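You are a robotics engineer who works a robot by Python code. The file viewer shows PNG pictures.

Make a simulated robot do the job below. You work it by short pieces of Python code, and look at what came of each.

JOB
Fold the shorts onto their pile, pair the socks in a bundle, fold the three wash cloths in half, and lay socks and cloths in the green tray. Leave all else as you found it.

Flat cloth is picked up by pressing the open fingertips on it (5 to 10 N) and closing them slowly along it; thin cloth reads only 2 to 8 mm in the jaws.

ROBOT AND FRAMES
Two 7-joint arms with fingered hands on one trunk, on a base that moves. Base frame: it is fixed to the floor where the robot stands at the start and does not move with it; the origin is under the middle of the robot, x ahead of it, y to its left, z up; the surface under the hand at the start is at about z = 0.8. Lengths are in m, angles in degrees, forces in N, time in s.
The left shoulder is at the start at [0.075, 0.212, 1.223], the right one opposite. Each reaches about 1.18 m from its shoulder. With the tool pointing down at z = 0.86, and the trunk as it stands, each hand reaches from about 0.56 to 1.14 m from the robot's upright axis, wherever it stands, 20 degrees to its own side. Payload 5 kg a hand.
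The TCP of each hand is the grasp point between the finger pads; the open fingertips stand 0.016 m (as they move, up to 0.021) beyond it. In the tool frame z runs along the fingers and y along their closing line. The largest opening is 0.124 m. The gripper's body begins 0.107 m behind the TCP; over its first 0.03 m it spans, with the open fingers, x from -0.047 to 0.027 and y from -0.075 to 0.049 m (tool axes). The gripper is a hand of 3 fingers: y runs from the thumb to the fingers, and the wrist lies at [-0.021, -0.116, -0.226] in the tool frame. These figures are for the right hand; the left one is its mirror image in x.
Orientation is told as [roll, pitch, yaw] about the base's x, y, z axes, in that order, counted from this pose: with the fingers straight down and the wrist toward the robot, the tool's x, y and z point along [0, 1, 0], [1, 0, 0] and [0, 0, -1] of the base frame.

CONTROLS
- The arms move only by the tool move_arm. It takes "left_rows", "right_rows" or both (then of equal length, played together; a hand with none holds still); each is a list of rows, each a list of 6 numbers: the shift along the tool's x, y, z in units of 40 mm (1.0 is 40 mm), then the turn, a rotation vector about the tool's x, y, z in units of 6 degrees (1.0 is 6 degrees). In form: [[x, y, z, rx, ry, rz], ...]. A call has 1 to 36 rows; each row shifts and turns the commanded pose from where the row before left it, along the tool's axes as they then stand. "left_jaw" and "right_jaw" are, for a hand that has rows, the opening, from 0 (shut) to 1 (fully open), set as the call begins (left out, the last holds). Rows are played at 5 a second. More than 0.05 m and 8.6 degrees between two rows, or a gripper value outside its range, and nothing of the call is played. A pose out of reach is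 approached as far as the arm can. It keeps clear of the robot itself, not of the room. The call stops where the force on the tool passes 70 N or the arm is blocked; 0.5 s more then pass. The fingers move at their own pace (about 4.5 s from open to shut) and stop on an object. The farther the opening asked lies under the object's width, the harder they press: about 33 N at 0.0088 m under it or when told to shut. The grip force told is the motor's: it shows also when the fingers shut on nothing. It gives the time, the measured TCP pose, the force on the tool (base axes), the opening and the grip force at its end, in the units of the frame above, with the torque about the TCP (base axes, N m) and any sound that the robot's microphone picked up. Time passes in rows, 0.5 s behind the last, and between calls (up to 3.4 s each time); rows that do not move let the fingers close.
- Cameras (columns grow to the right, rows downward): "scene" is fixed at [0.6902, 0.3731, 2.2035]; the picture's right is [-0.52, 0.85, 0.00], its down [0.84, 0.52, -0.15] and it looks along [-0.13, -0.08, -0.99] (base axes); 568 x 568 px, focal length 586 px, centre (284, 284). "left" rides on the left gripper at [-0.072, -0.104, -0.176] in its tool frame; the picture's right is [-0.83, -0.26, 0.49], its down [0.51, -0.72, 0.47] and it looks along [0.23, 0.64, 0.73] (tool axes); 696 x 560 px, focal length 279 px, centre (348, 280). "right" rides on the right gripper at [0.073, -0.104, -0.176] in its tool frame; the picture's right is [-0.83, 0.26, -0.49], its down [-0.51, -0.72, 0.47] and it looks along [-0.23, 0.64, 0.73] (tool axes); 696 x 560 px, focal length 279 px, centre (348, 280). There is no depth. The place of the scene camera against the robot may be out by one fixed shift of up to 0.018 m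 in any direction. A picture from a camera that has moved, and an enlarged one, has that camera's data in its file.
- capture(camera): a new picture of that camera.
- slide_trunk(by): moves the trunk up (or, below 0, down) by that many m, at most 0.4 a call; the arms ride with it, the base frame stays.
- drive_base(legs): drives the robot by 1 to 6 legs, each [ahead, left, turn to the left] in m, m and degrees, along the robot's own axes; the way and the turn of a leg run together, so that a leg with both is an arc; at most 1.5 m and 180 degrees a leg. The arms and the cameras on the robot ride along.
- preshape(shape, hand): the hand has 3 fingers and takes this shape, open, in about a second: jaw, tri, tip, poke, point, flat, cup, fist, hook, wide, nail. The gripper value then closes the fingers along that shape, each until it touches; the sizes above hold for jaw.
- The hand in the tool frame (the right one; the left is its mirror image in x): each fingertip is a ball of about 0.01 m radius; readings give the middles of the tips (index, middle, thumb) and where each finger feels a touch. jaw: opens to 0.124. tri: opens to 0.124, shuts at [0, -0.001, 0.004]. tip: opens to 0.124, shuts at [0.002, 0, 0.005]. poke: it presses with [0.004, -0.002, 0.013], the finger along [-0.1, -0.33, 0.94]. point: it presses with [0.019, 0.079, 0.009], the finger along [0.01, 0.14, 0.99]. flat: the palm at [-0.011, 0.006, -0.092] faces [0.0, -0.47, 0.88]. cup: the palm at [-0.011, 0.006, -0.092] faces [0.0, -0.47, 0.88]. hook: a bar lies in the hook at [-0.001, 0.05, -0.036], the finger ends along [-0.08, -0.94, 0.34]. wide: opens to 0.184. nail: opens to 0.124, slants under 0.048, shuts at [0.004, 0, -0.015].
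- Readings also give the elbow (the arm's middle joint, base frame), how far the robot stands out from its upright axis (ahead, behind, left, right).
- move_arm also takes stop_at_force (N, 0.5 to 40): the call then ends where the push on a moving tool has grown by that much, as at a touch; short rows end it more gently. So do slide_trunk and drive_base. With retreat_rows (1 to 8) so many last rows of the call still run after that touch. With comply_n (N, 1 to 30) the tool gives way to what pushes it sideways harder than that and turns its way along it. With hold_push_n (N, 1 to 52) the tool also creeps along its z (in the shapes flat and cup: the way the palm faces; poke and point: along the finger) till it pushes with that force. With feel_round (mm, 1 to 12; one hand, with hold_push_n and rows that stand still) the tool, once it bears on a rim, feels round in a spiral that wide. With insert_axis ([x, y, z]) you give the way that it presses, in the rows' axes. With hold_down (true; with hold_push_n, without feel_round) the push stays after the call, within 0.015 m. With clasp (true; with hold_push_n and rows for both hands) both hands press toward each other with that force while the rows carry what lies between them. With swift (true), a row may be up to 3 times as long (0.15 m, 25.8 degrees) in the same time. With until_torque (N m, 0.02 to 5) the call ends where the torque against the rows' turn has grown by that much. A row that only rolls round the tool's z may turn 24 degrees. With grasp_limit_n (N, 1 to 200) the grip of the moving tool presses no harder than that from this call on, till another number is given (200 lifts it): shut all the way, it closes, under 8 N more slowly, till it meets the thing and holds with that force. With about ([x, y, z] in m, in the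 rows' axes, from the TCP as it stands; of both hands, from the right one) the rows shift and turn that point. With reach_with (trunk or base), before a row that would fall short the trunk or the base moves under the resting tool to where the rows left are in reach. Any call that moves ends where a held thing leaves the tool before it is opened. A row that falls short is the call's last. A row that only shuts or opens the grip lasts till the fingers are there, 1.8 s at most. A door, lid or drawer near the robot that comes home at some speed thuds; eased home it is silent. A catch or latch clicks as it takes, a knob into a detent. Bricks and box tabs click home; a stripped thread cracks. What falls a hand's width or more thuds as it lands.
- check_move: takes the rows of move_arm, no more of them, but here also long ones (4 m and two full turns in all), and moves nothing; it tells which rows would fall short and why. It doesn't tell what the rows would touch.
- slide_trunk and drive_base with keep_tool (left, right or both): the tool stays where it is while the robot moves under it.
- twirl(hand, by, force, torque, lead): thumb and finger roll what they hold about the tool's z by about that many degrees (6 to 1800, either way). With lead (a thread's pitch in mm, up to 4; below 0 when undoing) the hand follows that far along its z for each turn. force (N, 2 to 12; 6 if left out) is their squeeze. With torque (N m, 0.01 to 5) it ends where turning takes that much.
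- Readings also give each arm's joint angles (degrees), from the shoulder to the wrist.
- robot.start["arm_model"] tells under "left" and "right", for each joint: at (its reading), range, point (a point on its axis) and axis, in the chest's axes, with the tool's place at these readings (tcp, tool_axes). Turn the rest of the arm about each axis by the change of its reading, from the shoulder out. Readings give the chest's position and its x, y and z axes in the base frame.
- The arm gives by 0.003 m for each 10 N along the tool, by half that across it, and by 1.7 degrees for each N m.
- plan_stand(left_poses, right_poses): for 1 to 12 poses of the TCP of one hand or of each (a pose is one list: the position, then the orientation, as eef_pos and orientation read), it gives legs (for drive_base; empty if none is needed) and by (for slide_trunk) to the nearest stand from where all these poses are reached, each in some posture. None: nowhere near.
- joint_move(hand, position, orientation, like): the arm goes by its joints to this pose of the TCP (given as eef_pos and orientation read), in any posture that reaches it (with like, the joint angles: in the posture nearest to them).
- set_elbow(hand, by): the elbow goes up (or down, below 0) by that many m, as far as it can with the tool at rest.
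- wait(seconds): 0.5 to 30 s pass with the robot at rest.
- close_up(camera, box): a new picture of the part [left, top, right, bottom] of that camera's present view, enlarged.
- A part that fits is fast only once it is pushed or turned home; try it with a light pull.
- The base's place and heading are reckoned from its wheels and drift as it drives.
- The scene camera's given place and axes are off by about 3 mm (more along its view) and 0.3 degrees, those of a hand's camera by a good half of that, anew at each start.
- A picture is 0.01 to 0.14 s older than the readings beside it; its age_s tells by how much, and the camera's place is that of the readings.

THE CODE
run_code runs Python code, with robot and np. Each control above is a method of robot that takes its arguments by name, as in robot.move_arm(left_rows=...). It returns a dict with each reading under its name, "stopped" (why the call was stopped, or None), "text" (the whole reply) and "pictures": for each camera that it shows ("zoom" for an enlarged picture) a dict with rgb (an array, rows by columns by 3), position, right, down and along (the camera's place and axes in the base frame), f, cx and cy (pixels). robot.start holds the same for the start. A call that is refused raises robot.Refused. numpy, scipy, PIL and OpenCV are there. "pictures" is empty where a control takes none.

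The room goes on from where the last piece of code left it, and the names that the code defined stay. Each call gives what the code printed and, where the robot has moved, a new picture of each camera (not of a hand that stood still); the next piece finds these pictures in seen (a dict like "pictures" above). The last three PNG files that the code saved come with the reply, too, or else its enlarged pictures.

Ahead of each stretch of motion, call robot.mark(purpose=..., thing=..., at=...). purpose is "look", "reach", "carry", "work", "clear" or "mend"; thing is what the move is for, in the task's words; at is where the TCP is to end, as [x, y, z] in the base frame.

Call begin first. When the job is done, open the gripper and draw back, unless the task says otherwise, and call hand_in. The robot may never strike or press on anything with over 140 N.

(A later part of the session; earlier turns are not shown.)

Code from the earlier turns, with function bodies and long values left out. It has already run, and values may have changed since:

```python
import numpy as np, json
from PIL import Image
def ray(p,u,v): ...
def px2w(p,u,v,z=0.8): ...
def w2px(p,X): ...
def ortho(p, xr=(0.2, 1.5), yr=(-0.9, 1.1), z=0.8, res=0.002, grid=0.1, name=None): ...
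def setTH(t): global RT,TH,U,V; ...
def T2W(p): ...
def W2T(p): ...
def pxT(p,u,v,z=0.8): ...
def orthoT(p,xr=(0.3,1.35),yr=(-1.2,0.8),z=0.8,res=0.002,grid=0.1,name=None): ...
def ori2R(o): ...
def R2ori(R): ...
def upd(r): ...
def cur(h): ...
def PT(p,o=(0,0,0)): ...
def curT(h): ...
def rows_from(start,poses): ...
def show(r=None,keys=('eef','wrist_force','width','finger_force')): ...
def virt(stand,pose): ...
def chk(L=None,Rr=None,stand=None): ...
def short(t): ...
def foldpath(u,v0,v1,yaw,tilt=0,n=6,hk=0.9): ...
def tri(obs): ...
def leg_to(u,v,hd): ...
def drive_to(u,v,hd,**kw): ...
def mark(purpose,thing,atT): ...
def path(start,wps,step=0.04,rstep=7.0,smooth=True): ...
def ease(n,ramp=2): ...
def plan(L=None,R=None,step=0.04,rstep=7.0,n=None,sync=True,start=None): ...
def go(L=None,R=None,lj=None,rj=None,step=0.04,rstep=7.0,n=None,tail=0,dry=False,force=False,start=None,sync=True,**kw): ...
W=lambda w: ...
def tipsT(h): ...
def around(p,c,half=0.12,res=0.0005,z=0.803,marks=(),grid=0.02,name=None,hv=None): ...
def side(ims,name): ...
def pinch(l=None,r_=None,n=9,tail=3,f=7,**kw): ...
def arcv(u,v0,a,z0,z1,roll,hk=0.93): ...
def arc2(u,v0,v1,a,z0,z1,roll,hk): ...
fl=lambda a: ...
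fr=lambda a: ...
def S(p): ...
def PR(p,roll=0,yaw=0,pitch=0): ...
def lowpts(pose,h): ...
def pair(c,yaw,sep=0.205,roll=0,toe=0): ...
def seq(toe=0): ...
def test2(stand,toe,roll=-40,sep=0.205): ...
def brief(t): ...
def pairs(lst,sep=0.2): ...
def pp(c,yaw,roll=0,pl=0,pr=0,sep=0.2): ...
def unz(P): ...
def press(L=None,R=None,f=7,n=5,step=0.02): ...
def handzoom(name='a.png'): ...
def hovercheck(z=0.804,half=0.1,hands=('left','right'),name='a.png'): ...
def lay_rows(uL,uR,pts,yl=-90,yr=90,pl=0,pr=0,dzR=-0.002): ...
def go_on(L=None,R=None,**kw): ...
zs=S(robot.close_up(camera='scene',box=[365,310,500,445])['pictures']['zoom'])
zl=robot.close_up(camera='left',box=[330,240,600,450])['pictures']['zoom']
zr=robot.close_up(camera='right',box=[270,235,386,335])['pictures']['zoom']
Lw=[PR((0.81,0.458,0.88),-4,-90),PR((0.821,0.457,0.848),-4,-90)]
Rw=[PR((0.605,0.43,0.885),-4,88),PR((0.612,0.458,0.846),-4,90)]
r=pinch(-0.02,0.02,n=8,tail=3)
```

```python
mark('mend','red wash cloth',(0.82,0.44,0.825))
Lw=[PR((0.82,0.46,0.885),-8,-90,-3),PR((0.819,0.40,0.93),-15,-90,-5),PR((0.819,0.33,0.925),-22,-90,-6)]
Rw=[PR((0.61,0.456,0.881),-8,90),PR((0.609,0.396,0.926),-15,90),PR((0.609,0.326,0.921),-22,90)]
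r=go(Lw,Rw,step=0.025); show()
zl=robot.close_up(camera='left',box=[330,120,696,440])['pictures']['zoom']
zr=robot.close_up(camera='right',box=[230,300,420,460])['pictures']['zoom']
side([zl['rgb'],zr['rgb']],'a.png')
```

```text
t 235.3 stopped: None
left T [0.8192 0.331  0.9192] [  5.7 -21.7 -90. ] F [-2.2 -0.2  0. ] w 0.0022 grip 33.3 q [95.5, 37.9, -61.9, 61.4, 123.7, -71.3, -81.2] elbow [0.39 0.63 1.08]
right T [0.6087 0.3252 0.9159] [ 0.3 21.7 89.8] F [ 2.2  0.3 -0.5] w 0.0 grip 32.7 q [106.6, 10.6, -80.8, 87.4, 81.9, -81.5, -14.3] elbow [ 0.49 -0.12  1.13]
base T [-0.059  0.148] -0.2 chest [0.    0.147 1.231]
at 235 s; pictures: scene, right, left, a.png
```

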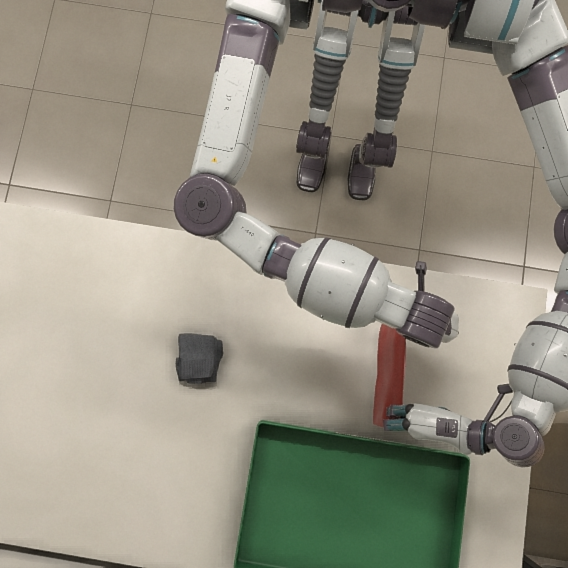

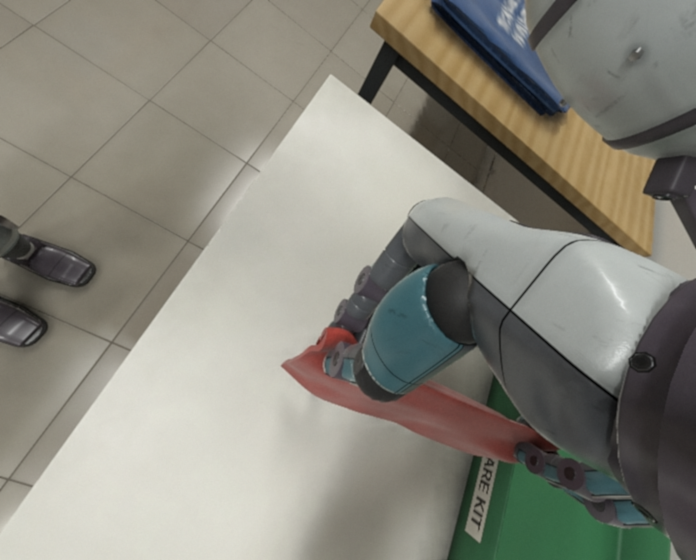

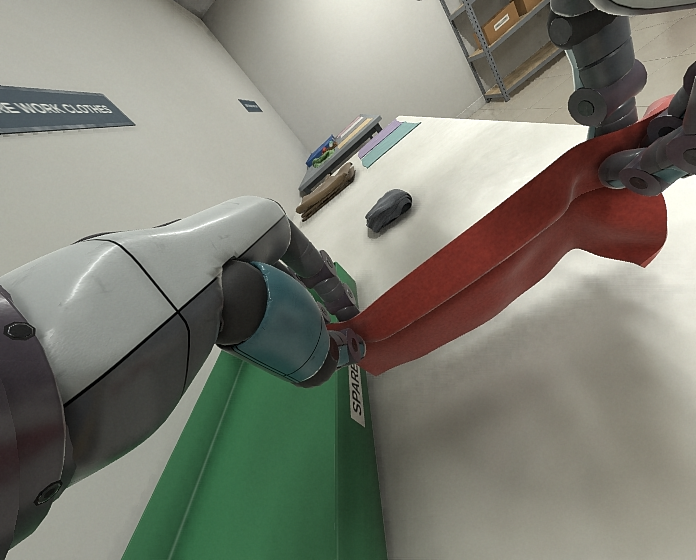

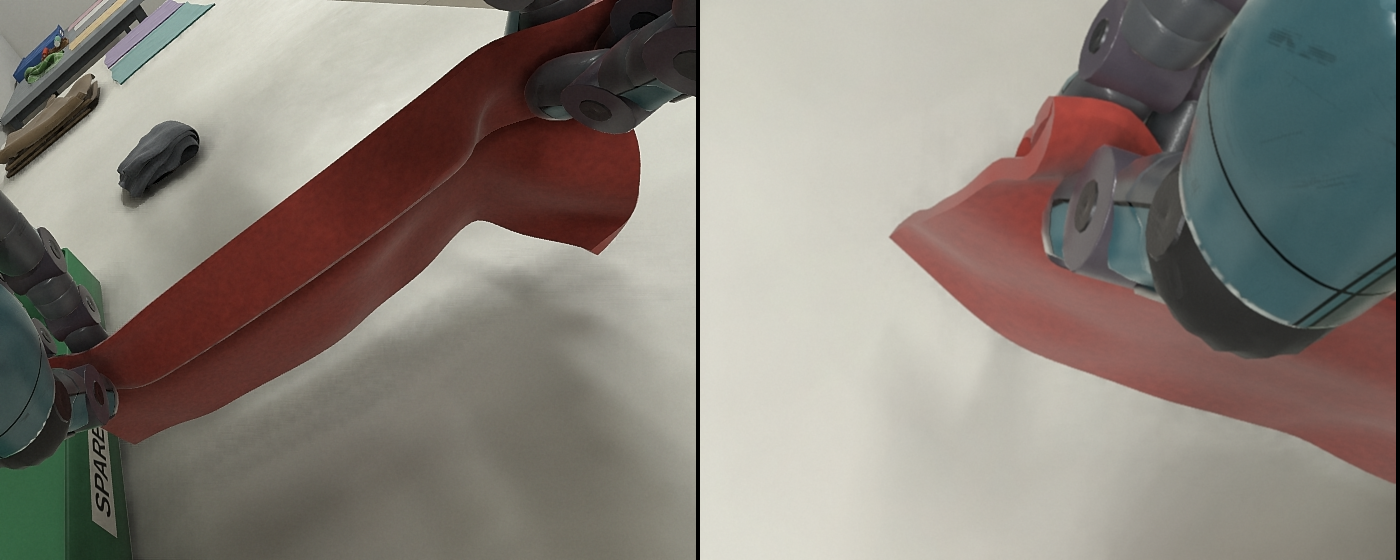

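```python
show()
P25={h:robot.capture(camera=h)['pictures'][h] for h in ('left','right')}
def pxU(p,a,b,u):
    o,d=ray(p,a,b); o=W2T(o); d=W2T(d); return np.round(o+d*(u-o[0])/d[0],3)
print('lower near corner',[pxU(P25['left'],645,267,u) for u in (0.585,0.595,0.605)])
print('lower far corner',[pxU(P25['left'],378,375,u) for u in (0.835,0.845)])
print('middle',pxU(P25['left'],500,312,0.72),pxU(P25['left'],578,247,0.64))
print('upper near corner',[pxU(P25['right'],281,366,u) for u in (0.58,0.59)])
zs=S(robot.close_up(camera='scene',box=[340,310,470,440])['pictures']['zoom'])
orthoT(zs,xr=(0.56,0.88),yr=(0.2,0.45),res=0.0006,grid=0.02,z=0.84,name='a.png')
```

```text
t 235.3 stopped: None
left T [0.8192 0.331  0.9192] [  5.7 -21.7 -90. ] F [-2.2 -0.2  0. ] w 0.0022 grip 33.3 q [95.5, 37.9, -61.9, 61.4, 123.7, -71.3, -81.2] elbow [0.39 0.63 1.08]
right T [0.6087 0.3252 0.9159] [ 0.3 21.7 89.8] F [ 2.2  0.3 -0.5] w 0.0 grip 32.7 q [106.6, 10.6, -80.8, 87.4, 81.9, -81.5, -14.3] elbow [ 0.49 -0.12  1.13]
base T [-0.059  0.148] -0.2 chest [0.    0.147 1.231]
lower near corner [array([0.585, 0.267, 0.759]), array([0.595, 0.282, 0.778]), array([0.605, 0.298, 0.797])]
lower far corner [array([0.835, 0.315, 0.854]), array([0.845, 0.299, 0.836])]
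middle [0.72  0.358 0.895] [0.64  0.291 0.845]
upper near corner [array([0.58 , 0.286, 0.869]), array([0.59 , 0.284, 0.811])]
at 239 s; pictures: a.png
```

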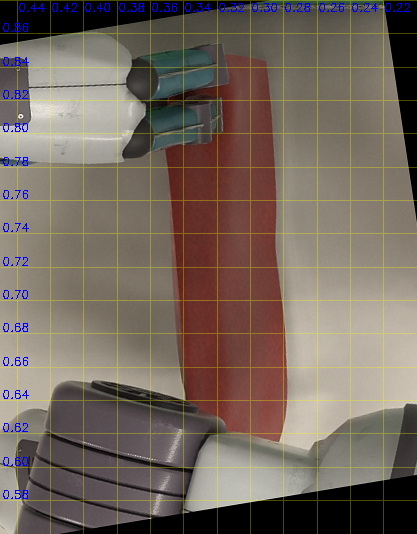

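```python
def lay_pts(pts,sep,yl=-90,yr=90,pl=0,pr=0,dzR=-0.004,dvR=0.0):
    "pts: (u of the middle, v, z, roll)"
    return [PR((u+sep/2,v,z),ro,yl,pl) for u,v,z,ro in pts],[PR((u-sep/2,v+dvR,z+dzR),ro,yr,pr) for u,v,z,ro in pts]
Lw,Rw=lay_pts([(0.665,0.305,0.905,-22),(0.668,0.315,0.882,-22),(0.708,0.365,0.875,-22),(0.714,0.415,0.85,-20),(0.714,0.468,0.827,-14)],0.209,pl=-5,dvR=-0.005)
r=go(Lw,Rw,step=0.02); show()
zr=robot.close_up(camera='right',box=[220,300,410,480])['pictures']['zoom']
Image.fromarray(zr['rgb']).save('a.png')
```

```text
t 246.0 stopped: None
left T [0.8185 0.4682 0.8275] [  4.8 -14.3 -89.8] F [-0.6 -0.1 -0.1] w 0.0016 grip 33.5 q [94.1, 38.7, -63.3, 46.6, 120.8, -79.4, -94.4] elbow [0.38 0.63 1.07]
right T [0.6094 0.4639 0.8238] [ 0.  14.2 90. ] F [0.2 0.3 0.3] w 0.0 grip 33.0 q [102.5, -2.2, -86.8, 71.9, 80.2, -66.7, -17.3] elbow [ 0.48 -0.01  1.09]
base T [-0.059  0.148] -0.2 chest [0.    0.147 1.231]
at 246 s; pictures: scene, right, left, a.png
```

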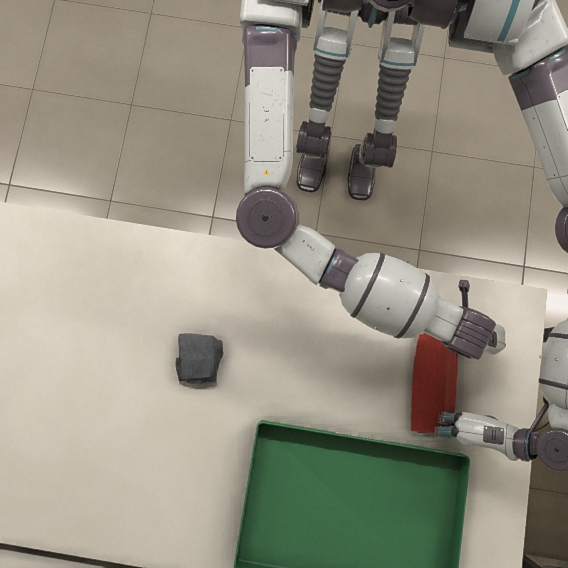

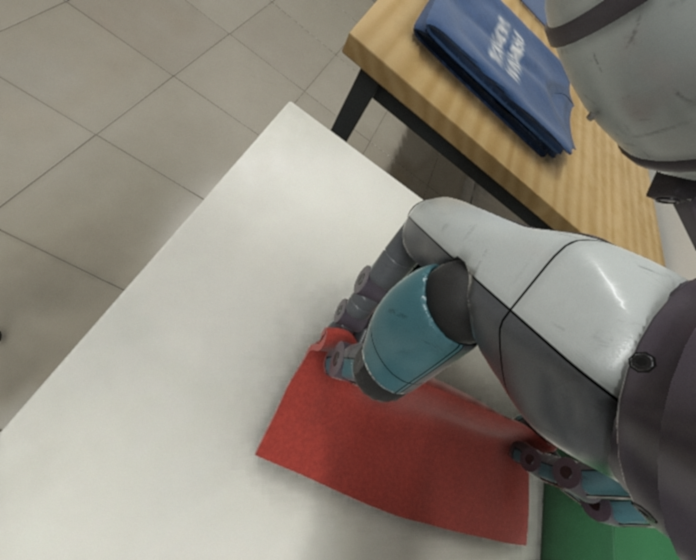

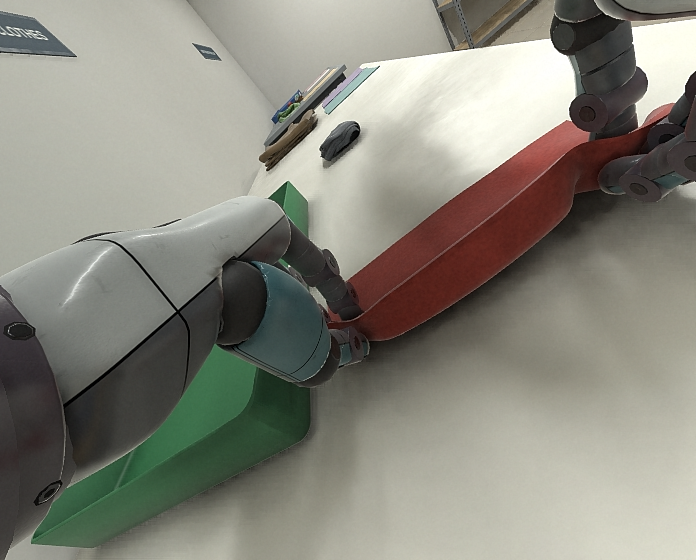

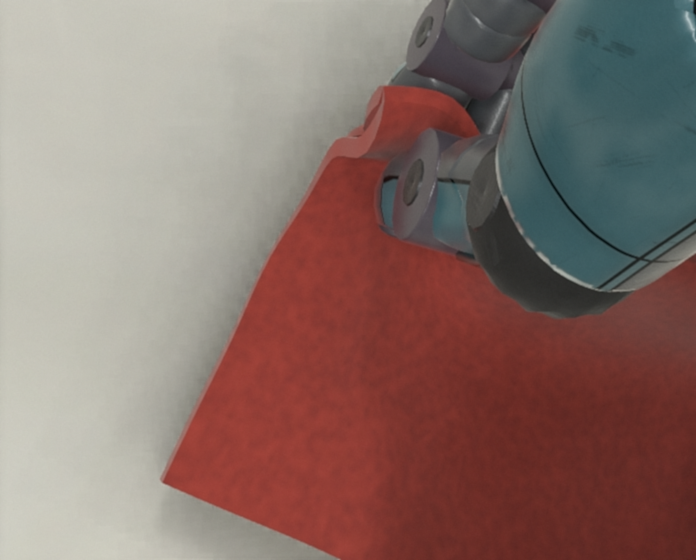

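```python
mark('clear','red wash cloth',(0.76,0.45,0.98))
Lw,Rw=lay_pts([(0.714,0.486,0.828,-8)],0.209,pl=-5,dvR=-0.005)
r=go(Lw,Rw,lj=W(0.046),rj=W(0.046),n=7,tail=2)
Lw=[PR((0.815,0.492,0.87),-6,-90,-4),PR((0.785,0.48,0.94),-3,-88,-2),PR((0.76,0.45,0.98),0,-85)]
Rw=[PR((0.605,0.478,0.868),-6,90),PR((0.56,0.37,0.92),0,80),PR((0.55,0.22,0.93),0,60)]
r=go_on(Lw,Rw,step=0.035); show()
zs=S(robot.close_up(camera='scene',box=[365,310,500,445])['pictures']['zoom'])
Pn=robot.capture(camera='right')['pictures']['right']
uv=w2px(Pn,T2W([[0.59,0.36,0.805],[0.59,0.5,0.805],[0.85,0.36,0.805],[0.85,0.5,0.805]])); print(uv)
zr=robot.close_up(camera='right',box=[int(uv[:,0].min()-20),int(uv[:,1].min()-20),int(uv[:,0].max()+20),int(uv[:,1].max()+20)])['pictures']['zoom']
side([zr['rgb'],zs['rgb']],'a.png')
```

```text
t 250.9 stopped: None
left T [0.7599 0.4496 0.9799] [  0.2   0.  -84.8] F [ 0.2 -0.1 -0.1] w 0.0476 grip 0.1 q [105.5, 48.9, -69.8, 73.4, 111.6, -79.9, -63.6] elbow [0.35 0.7  1.16]
right T [0.5505 0.2197 0.9303] [ 0.2  0.2 60.2] F [0.1 0.3 0.4] w 0.0462 grip 0.1 q [100.5, 36.4, -77.8, 119.4, 64.5, -63.6, 22.9] elbow [ 0.41 -0.32  1.1 ]
base T [-0.059  0.148] -0.2 chest [0.    0.148 1.23 ]
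[[310.45866714 268.35029045]
 [299.54179124 193.30337329]
 [439.30226223 282.49861512]
 [417.20472069 223.22998984]]
at 251 s; pictures: scene, right, left, a.png
```

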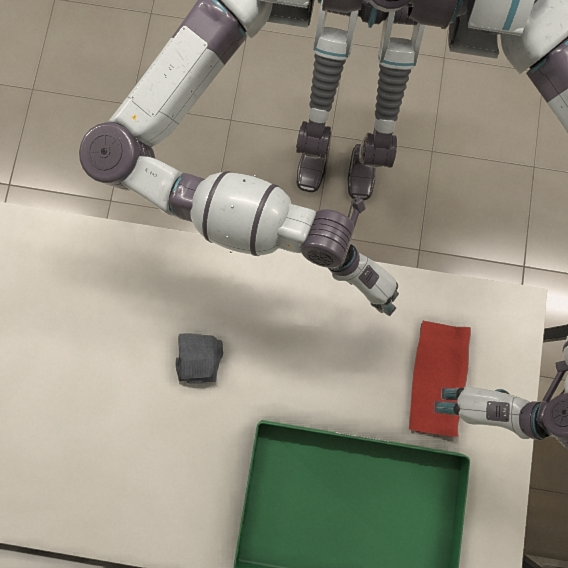

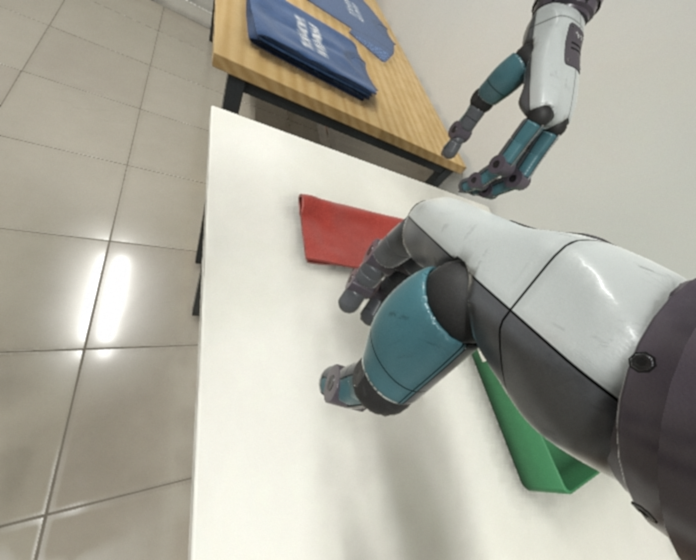

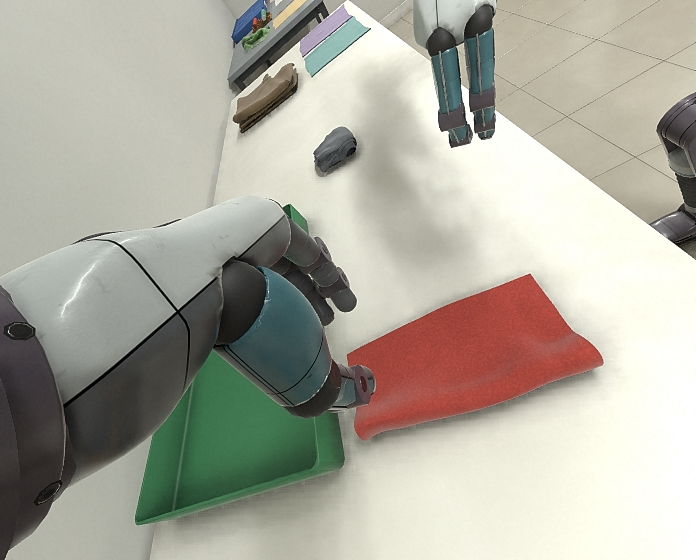

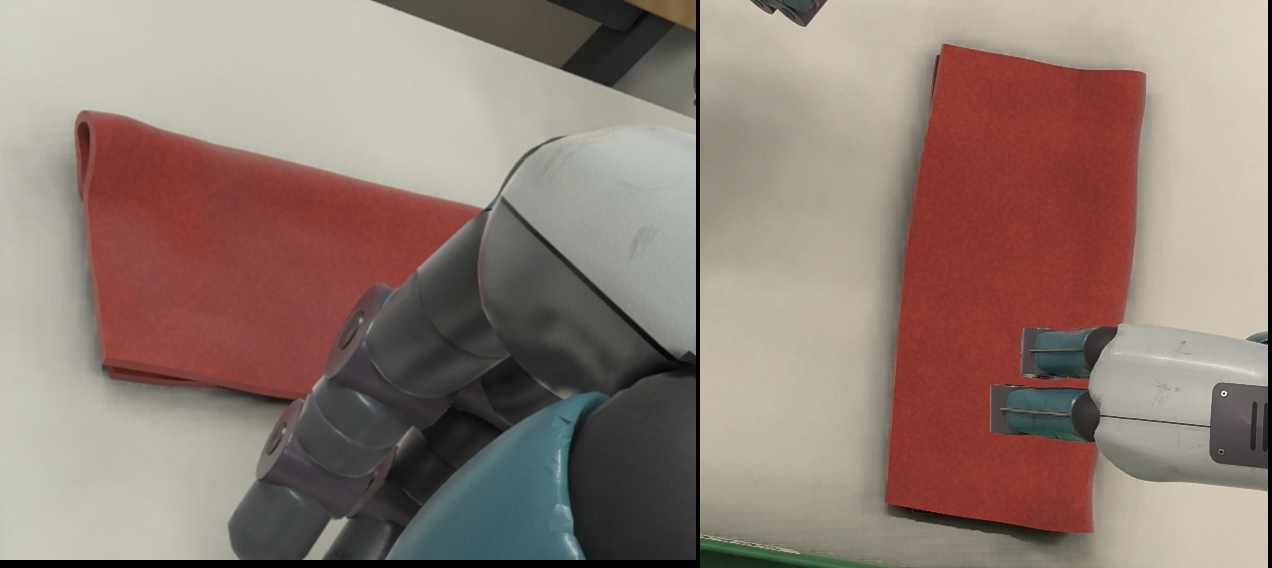

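```python
def cat(*ps): return sum([p[0] for p in ps],[]),sum([p[1] for p in ps],[])
tealP=lay_pts([(0.635,-0.86,0.87,0),(0.635,-0.86,0.818,0),(0.66,-0.8,0.96,0)],0.214)
purpP=lay_pts([(0.635,-1.135,0.9,0),(0.635,-1.135,0.818,0),(0.66,-1.1,0.98,0)],0.214)
for vf in (-0.45,-0.40):
  tealL=lay_pts([(0.70,vf-0.2,0.93,-25),(0.70,vf,0.83,-35),(0.70,vf+0.02,0.9,-20)],0.214,pl=-8)
  for st in [(-0.08,-0.88,0),(-0.05,-0.85,0),(-0.05,-0.8,0),(-0.03,-0.8,-10),(-0.05,-0.85,-10)]:
    print(vf,st,brief(short(chk(*cat(tealP,tealL,purpP),stand=st)))[:260])
```

```text
-0.45 (-0.08, -0.88, 0) left hand would fall short: row 5, 6 (row 5: the arm is stretched; short by 0.054 m and 2.0 degrees| right hand would fall short: row 5, 6 (row 5: joint 2 at its end (1 is at the shoulder); short by 0.052 m and 2.0 degrees
-0.45 (-0.05, -0.85, 0) right hand would fall short: row 5 (row 5: joint 2 at its end (1 is at the shoulder); short by 0.014 m and 1.0 degrees
-0.45 (-0.05, -0.8, 0) every row is in reach
-0.45 (-0.03, -0.8, -10) right hand would fall short: row 5, 6 (row 5: joint 2 at its end (1 is at the shoulder); short by 0.039 m and 2.0 degrees
-0.45 (-0.05, -0.85, -10) right hand would fall short: row 5, 6 (row 5: joint 2 at its end (1 is at the shoulder); short by 0.091 m and 4.0 degrees
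-0.4 (-0.08, -0.88, 0) left hand would fall short: row 5, 6 (row 5: the arm is stretched; short by 0.09 m and 4.0 degrees| right hand would fall short: row 5, 6, 7 (row 5: joint 2 at its end (1 is at the shoulder); short by 0.097 m and 4.0 degrees
-0.4 (-0.05, -0.85, 0) left hand would fall short: row 5 (row 5: the arm is stretched; short by 0.026 m and 1.0 degrees| right hand would fall short: row 5, 6 (row 5: joint 2 at its end (1 is at the shoulder); short by 0.058 m and 3.0 degrees
-0.4 (-0.05, -0.8, 0) right hand would fall short: row 5 (row 5: joint 2 at its end (1 is at the shoulder); short by 0.014 m and 1.0 degrees
-0.4 (-0.03, -0.8, -10) right hand would fall short: row 5, 6 (row 5: joint 2 at its end (1 is at the shoulder); short by 0.085 m and 4.0 degrees
-0.4 (-0.05, -0.85, -10) right hand would fall short: row 5, 6, 7 (row 5: joint 2 at its end (1 is at the shoulder); short by 0.137 m and 6.0 degrees
at 251 s; pictures: scene
```

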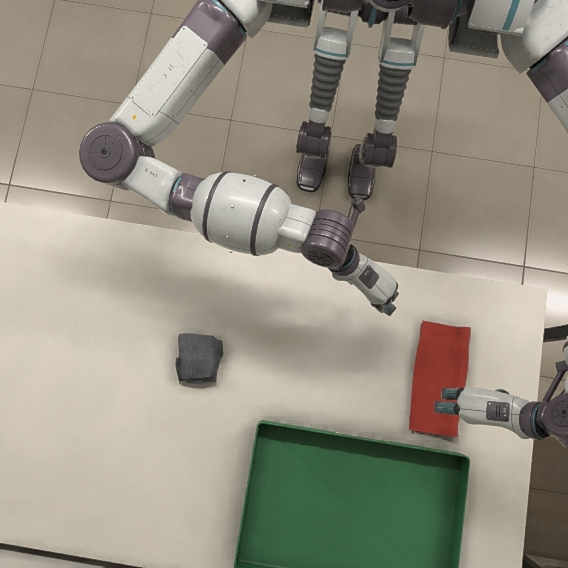

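```python
def slot(vf,pl=-15): return lay_pts([(1.035,vf-0.17,0.93,-15),(1.035,vf-0.02,0.83,-5),(1.035,vf-0.02,0.95,0)],0.21,pl=pl,pr=0)
def pick(uc,vf,pl=0): return lay_pts([(uc,vf-0.02,0.9,-4),(uc,vf-0.02,0.818,-4),(uc,vf-0.02,0.96,-4)],0.21,pl=pl)
for st in [(0.15,0.05,0),(0.15,0.05,-15),(0.18,0.1,-15),(0.15,0.15,-15),(0.18,0.0,-10),(0.15,0.2,-25),(0.12,0.15,-25)]:
    print(st)
    for nm,p in dict(slot1=slot(0.255),slot3=slot(0.465),red=pick(0.715,0.5),purple=pick(0.98,-0.15),purple2=pick(0.72,0.2),teal=pick(0.70,-0.42)).items():
        t=brief(short(chk(*p,stand=st)))
        print('   ',nm,'ok' if 'every row' in t else t[:200])
```

```text
(0.15, 0.05, 0)
    slot1 ok
    slot3 left hand would fall short: row 2, 3 (row 2: the arm is stretched; short by 0.1 m and 6.0 degrees
    red ok
    purple left hand would fall short: row 1, 2, 3 (row 1: the arm is stretched; short by 0.025 m and 0.0 degrees
    purple2 ok
    teal ok
(0.15, 0.05, -15)
    slot1 ok
    slot3 right hand would fall short: row 2, 3 (row 2: joint 2 at its end (1 is at the shoulder); short by 0.172 m and 10.0 degrees
    red right hand would fall short: row 3 (row 3: joint 2 at its end (1 is at the shoulder); short by 0.03 m and 0.0 degrees
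    purple ok
    purple2 ok
    teal ok
(0.18, 0.1, -15)
    slot1 ok
    slot3 right hand would fall short: row 2, 3 (row 2: joint 2 at its end (1 is at the shoulder); short by 0.053 m and 2.0 degrees
    red ok
    purple ok
    purple2 ok
    teal ok
(0.15, 0.15, -15)
    slot1 ok
    slot3 right hand would fall short: row 2, 3 (row 2: joint 2 at its end (1 is at the shoulder); short by 0.023 m and 1.0 degrees
    red ok
    purple left hand would fall short: row 2 (row 2: the arm is stretched; short by 0.02 m and 0.0 degrees
    purple2 ok
    teal ok
(0.18, 0.0, -10)
    slot1 ok
    slot3 right hand would fall short: row 2, 3 (row 2: joint 2 at its end (1 is at the shoulder); short by 0.129 m and 7.0 degrees
    red right hand would fall short: row 1, 2, 3 (row 1: joint 2 at its end (1 is at the shoulder); short by 0.009 m and 1.0 degrees
    purple ok
    purple2 ok
    teal ok
(0.15, 0.2, -25)
    slot1 ok
    slot3 right hand would fall short: row 2, 3 (row 2: joint 2 at its end (1 is at the shoulder); short by 0.115 m and 6.0 degrees
    red ok
    purple ok
    purple2 ok
    teal ok
(0.12, 0.15, -25)
    slot1 ok
    slot3 right hand would fall short: row 1, 2, 3 (row 1: joint 2 at its end (1 is at the shoulder); short by 0.024 m and 3.0 degrees
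    red ok
    purple ok
    purple2 ok
    teal ok
at 251 s; pictures: scene
```

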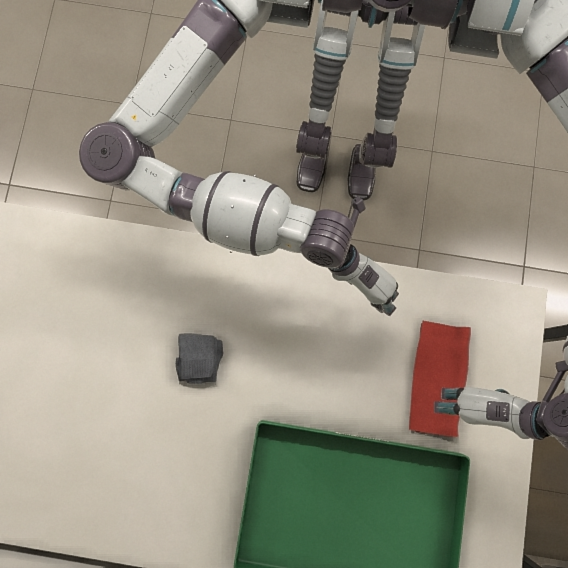

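```python
mark('reach','teal wash cloth',(0.742,-0.86,0.818))
r=drive_to(-0.05,-0.80,0); show()
```

```text
t 259.4 stopped: None
left T [ 0.7728 -0.4738  0.98  ] [  0.2   0.  -84.5] F [ 0.3 -0.3  0.2] w 0.0476 grip 0.0 q [105.5, 48.9, -69.8, 73.4, 111.6, -79.9, -63.6] elbow [ 0.36 -0.23  1.16]
right T [ 0.5644 -0.7042  0.9304] [ 0.3  0.2 60.5] F [0.  0.  0.5] w 0.0462 grip 0.0 q [100.5, 36.4, -77.9, 119.3, 64.5, -63.6, 22.9] elbow [ 0.42 -1.24  1.1 ]
base T [-0.045 -0.778] 0.5 chest [ 0.015 -0.78   1.23 ]
at 259 s; pictures: scene, right, left
```

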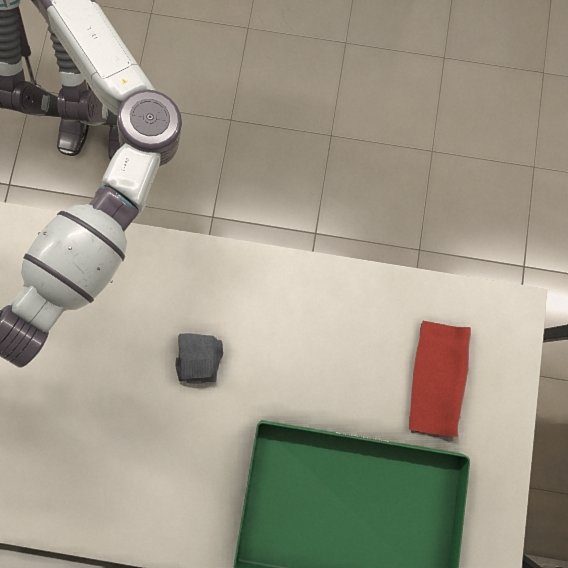

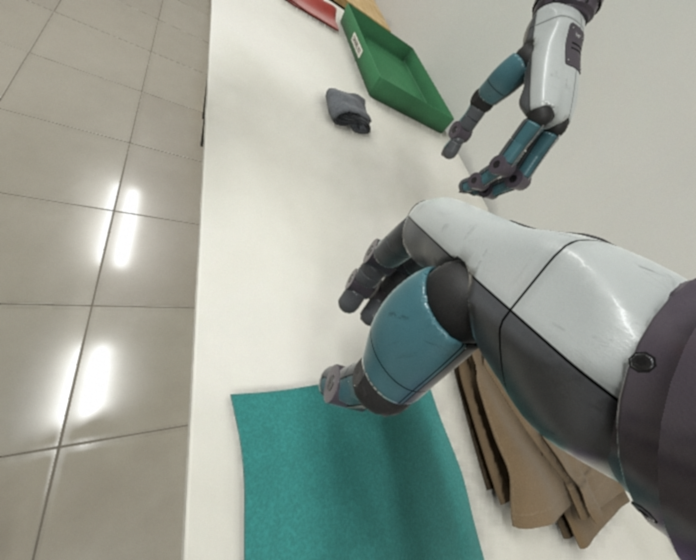

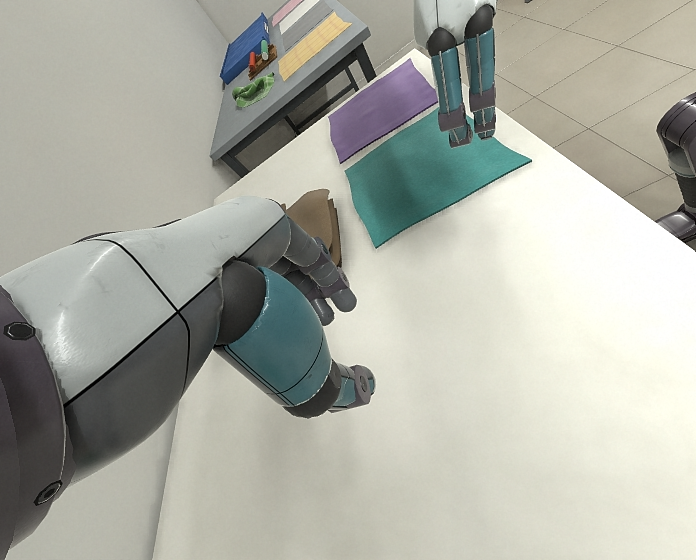

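```python
P26=dict(seen)
zl=robot.close_up(camera='left',box=[300,40,560,260])['pictures']['zoom']
side([orthoT(p,xr=(0.45,0.85),yr=(-1.32,-0.68),res=0.001,grid=0.05,z=0.804) for p in (zl,P26['right'])],'a.png')
zr=robot.close_up(camera='right',box=[440,350,660,560])['pictures']['zoom']
zq=robot.close_up(camera='right',box=[270,0,386,93])['pictures']['zoom']
side([zr['rgb'],zq['rgb']],'b.png')
zs=robot.close_up(camera='scene',box=[375,310,505,445])['pictures']['zoom']; Image.fromarray(zs['rgb']).save('c.png')
```

```text
at 259 s; pictures: a.png, b.png, c.png
```

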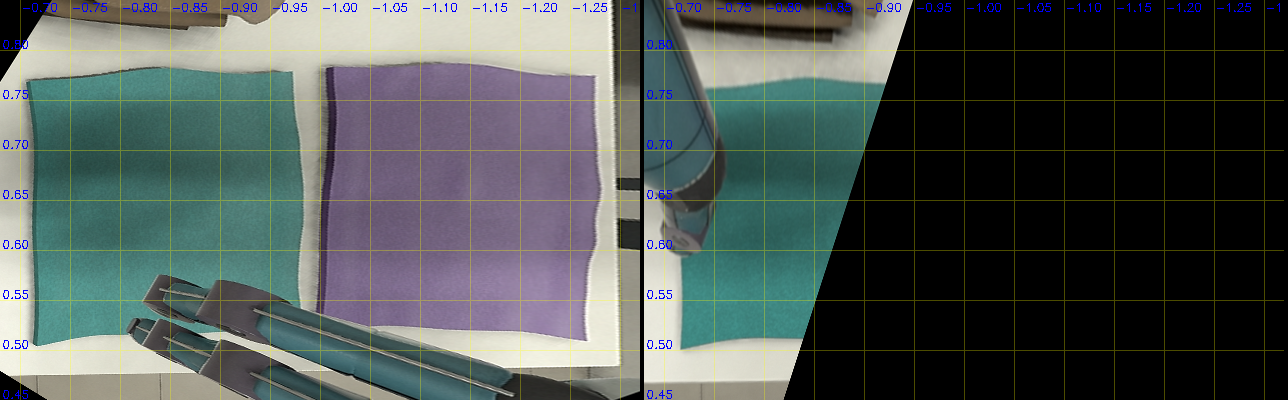

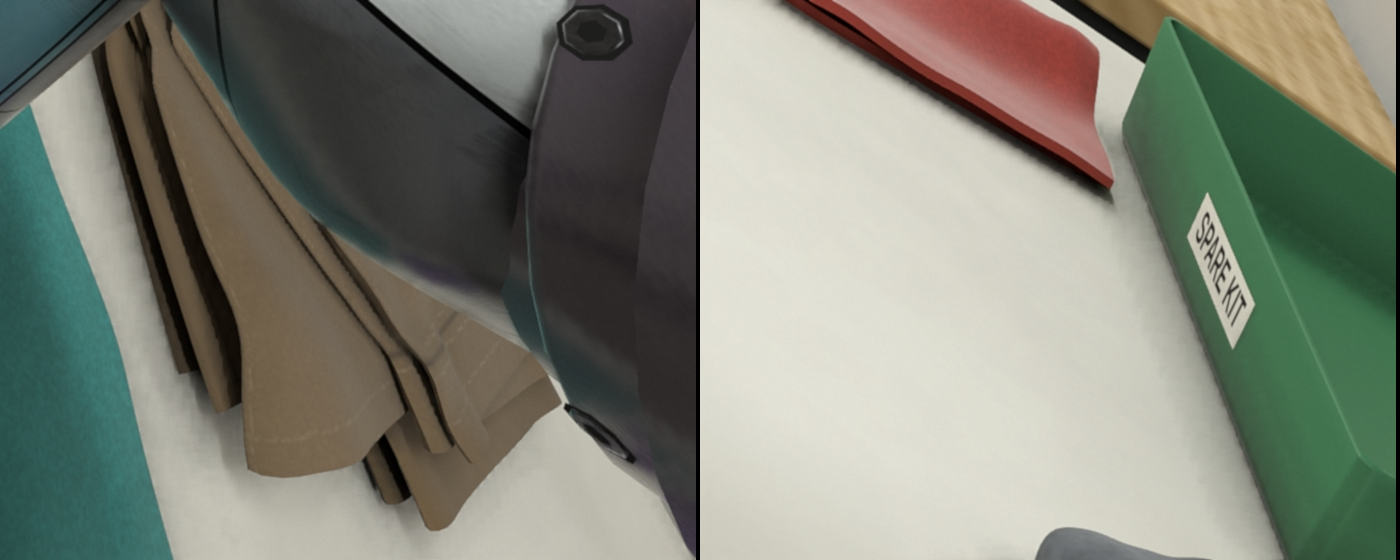

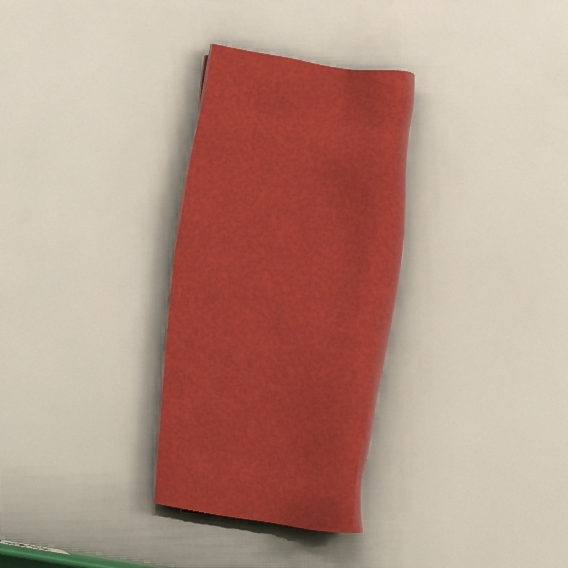

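```python
Lw=[PR((0.76,-0.72,0.95),0,-88),PR((0.753,-0.841,0.86),0,-89)]
Rw=[PR((0.54,-0.80,0.91),0,80),PR((0.535,-0.848,0.858),0,91)]
r=go(Lw,Rw,lj=W(0.05),rj=W(0.05),step=0.035); show()
hovercheck(half=0.16)
```

```text
t 262.6 stopped: None
left T [ 0.7526 -0.8401  0.8597] [  0.2   0.1 -88.7] F [0.2 0.  0.1] w 0.0502 grip 0.0 q [101.2, 23.4, -78.4, 76.1, 98.2, -62.1, -44.4] elbow [ 0.46 -0.41  1.09]
right T [ 0.5352 -0.848   0.8584] [-0.1 -0.2 90.8] F [-0.  -0.1  0.4] w 0.0494 grip 0.2 q [93.7, 52.3, -77.7, 117.1, 92.2, -57.5, -32.8] elbow [ 0.33 -1.34  1.09]
base T [-0.045 -0.777] 0.5 chest [ 0.014 -0.779  1.231]
at 263 s; pictures: scene, right, left, a.png
```

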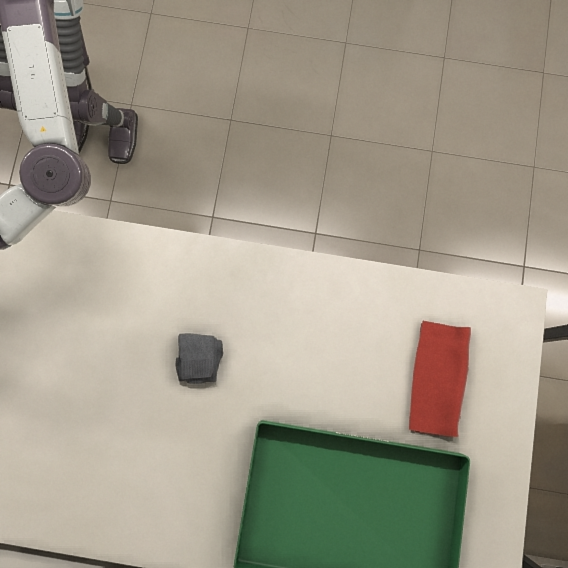

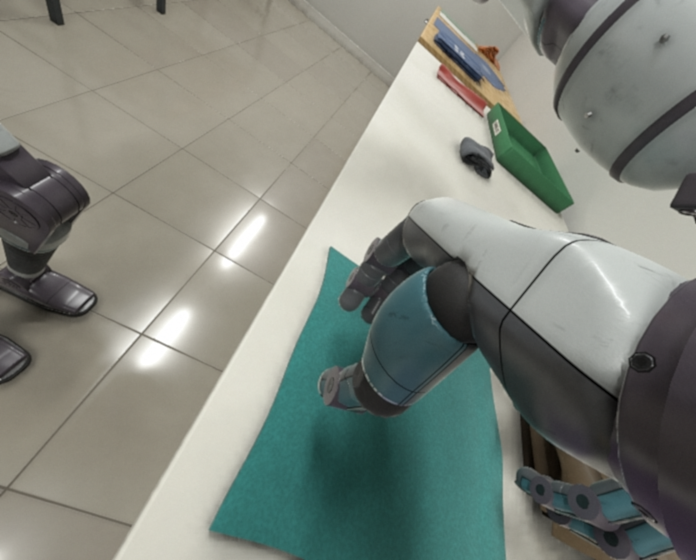

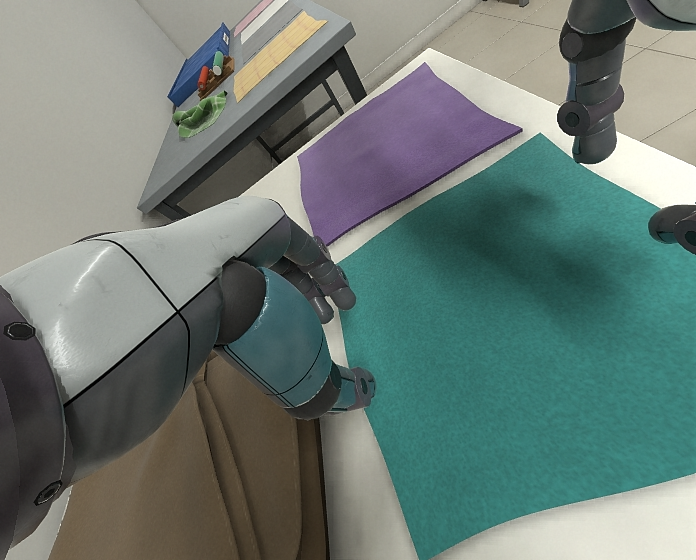

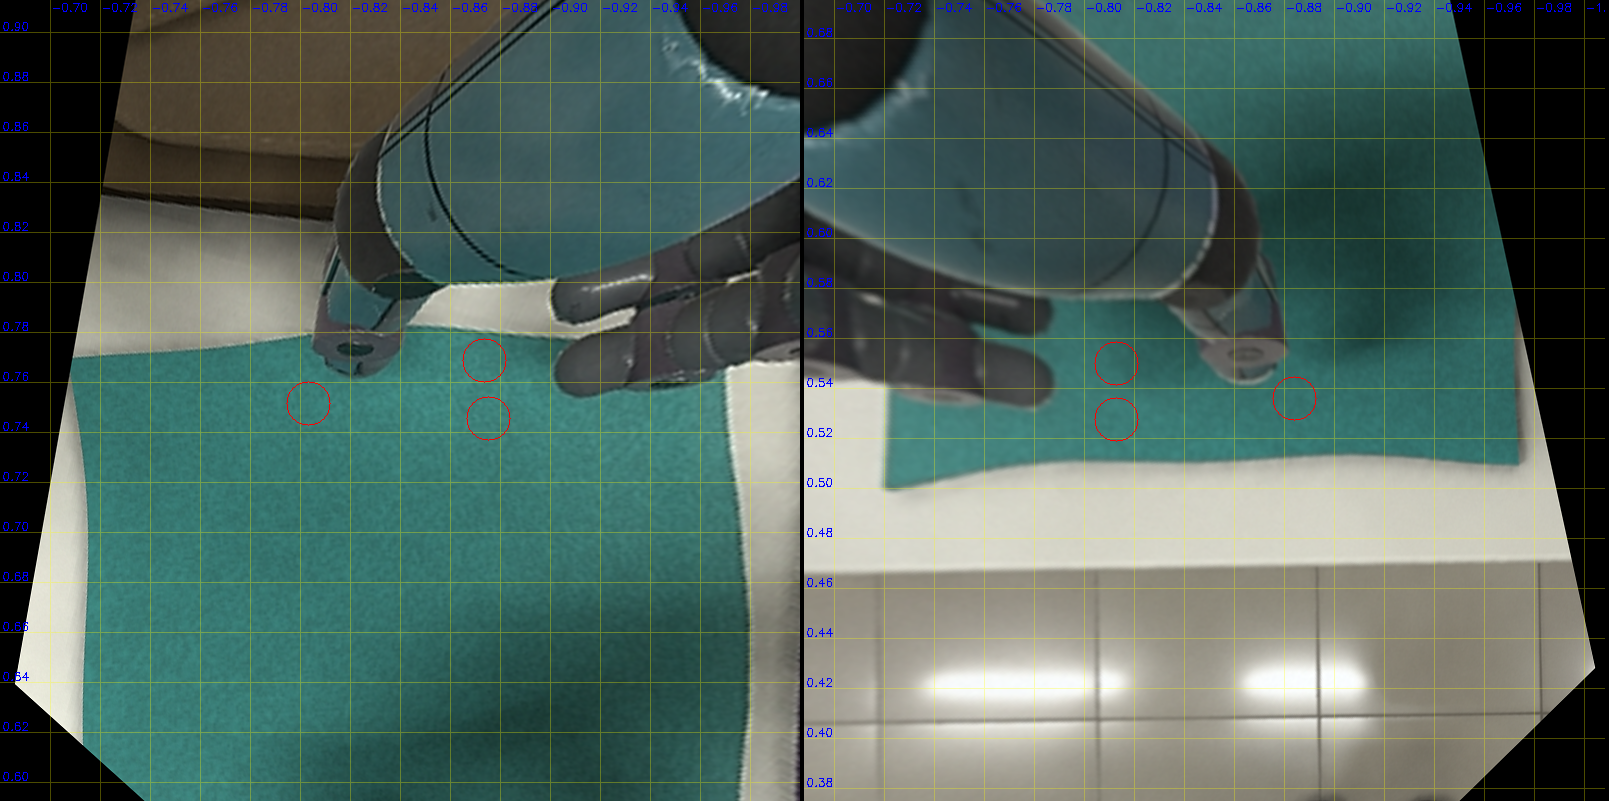

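```python
r=press([PR((0.753,-0.839,0.824),0,-89)],[PR((0.532,-0.847,0.821),0,91)],n=5,step=0.025)
r=pinch(0,0,n=9,tail=3); show(); print(r['left_fingertips'],r['right_fingertips'])
mark('work','teal wash cloth',(0.79,-0.45,0.83))
Lw=[PR((0.753,-0.835,0.89),0,-89),PR((0.756,-0.77,0.955),-8,-90,-3),PR((0.76,-0.675,0.945),-22,-90,-6)]
Rw=[PR((0.532,-0.842,0.887),0,91),PR((0.535,-0.774,0.952),-8,90),PR((0.539,-0.677,0.942),-22,90,-2)]
r=go(Lw,Rw,step=0.025); show()
```

```text
t 270.1 stopped: None
left T [ 0.7526 -0.8391  0.8186] [ -0.3   0.  -89.3] F [-1.8  0.3  6.7] w 0.0 grip 32.6 q [98.0, 22.3, -78.1, 73.3, 97.5, -61.3, -47.8] elbow [ 0.46 -0.41  1.07]
right T [ 0.5311 -0.8461  0.8176] [-0.1 -0.1 91.4] F [-0.3 -0.1  6.2] w 0.0 grip 32.9 q [91.1, 51.5, -79.5, 115.4, 90.2, -55.0, -34.9] elbow [ 0.33 -1.34  1.08]
base T [-0.045 -0.777] 0.5 chest [ 0.013 -0.778  1.231]
>> left_mean force: [-1.15, 0.0, 6.88]
>> right_mean force: [-0.09, -0.43, 6.86]
[[-0.0078, 0.0079, 0.0043], [0.0153, 0.0073, 0.005], [-0.0007, -0.0123, 0.0045]] [[0.008, 0.006, 0.0053], [-0.0174, 0.0057, 0.0053], [-0.0015, -0.0144, 0.0037]]
t 273.3 stopped: None
left T [ 0.7597 -0.6745  0.9406] [  6.2 -22.3 -90.1] F [-0.9 -0.1  0. ] w 0.0 grip 33.3 q [91.0, 41.7, -59.9, 82.2, 118.0, -61.9, -67.8] elbow [ 0.37 -0.27  1.06]
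right T [ 0.5405 -0.677   0.9373] [-1.6 22.4 89.9] F [ 0.5  0.4 -0.8] w 0.0 grip 32.9 q [110.9, 22.3, -85.2, 108.2, 83.6, -79.3, -4.9] elbow [ 0.49 -1.13  1.16]
base T [-0.045 -0.777] 0.5 chest [ 0.014 -0.779  1.231]
at 273 s; pictures: scene, right, left
```

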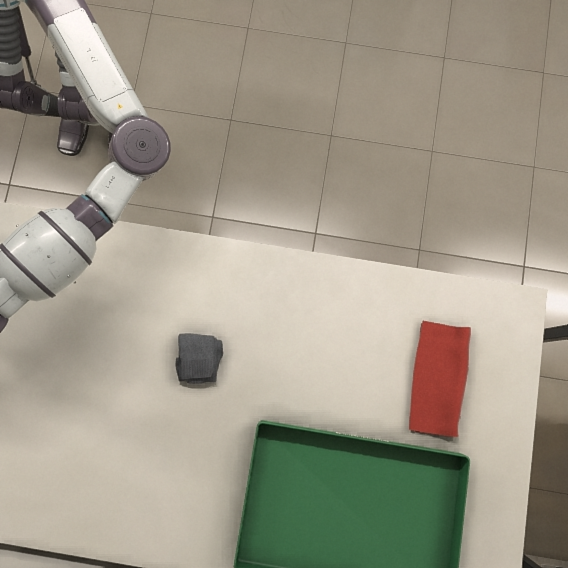

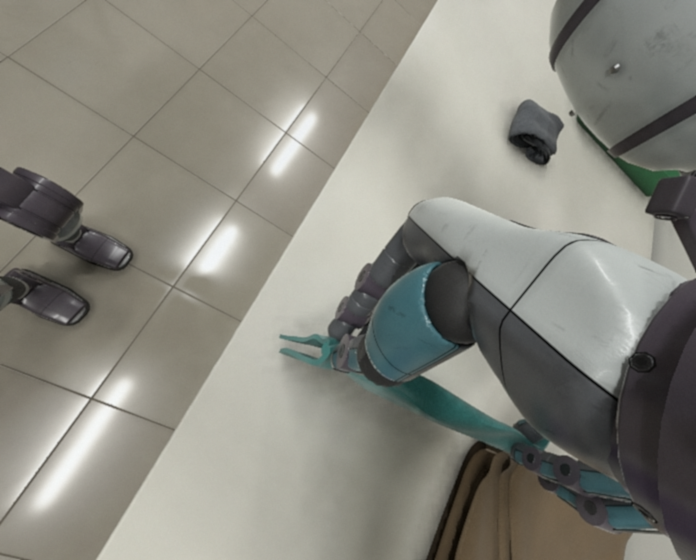

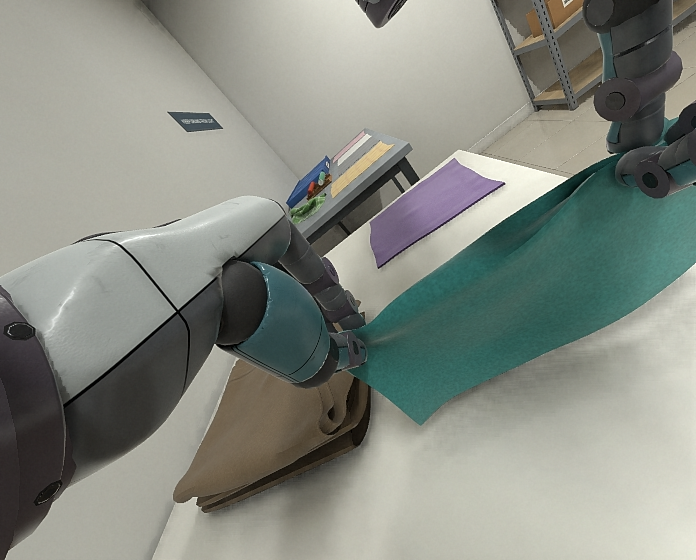

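```python
pts=[(0.652,-0.655,0.918,-25),(0.668,-0.59,0.909,-28),(0.68,-0.535,0.882,-31),(0.685,-0.485,0.848,-34),(0.685,-0.448,0.83,-35)]
Lw,Rw=lay_pts(pts,0.219,pl=-8,pr=-2,dzR=-0.002,dvR=-0.001)
r=go(Lw,Rw,step=0.024); show()
```

```text
t 277.9 stopped: None
left T [ 0.7948 -0.4477  0.8305] [  7.9 -34.9 -90.1] F [-1.8 -0.   0.2] w 0.0 grip 33.1 q [83.1, 41.0, -48.9, 47.1, 133.2, -83.8, -101.9] elbow [ 0.35 -0.27  1.02]
right T [ 0.5756 -0.4484  0.8281] [-2.2 34.9 89.8] F [ 1.1  0.3 -0.8] w 0.0 grip 32.6 q [107.5, -13.4, -94.1, 65.7, 79.4, -81.9, -10.5] elbow [ 0.48 -0.84  1.13]
base T [-0.045 -0.777] 0.5 chest [ 0.015 -0.778  1.23 ]
at 278 s; pictures: scene, right, left
```

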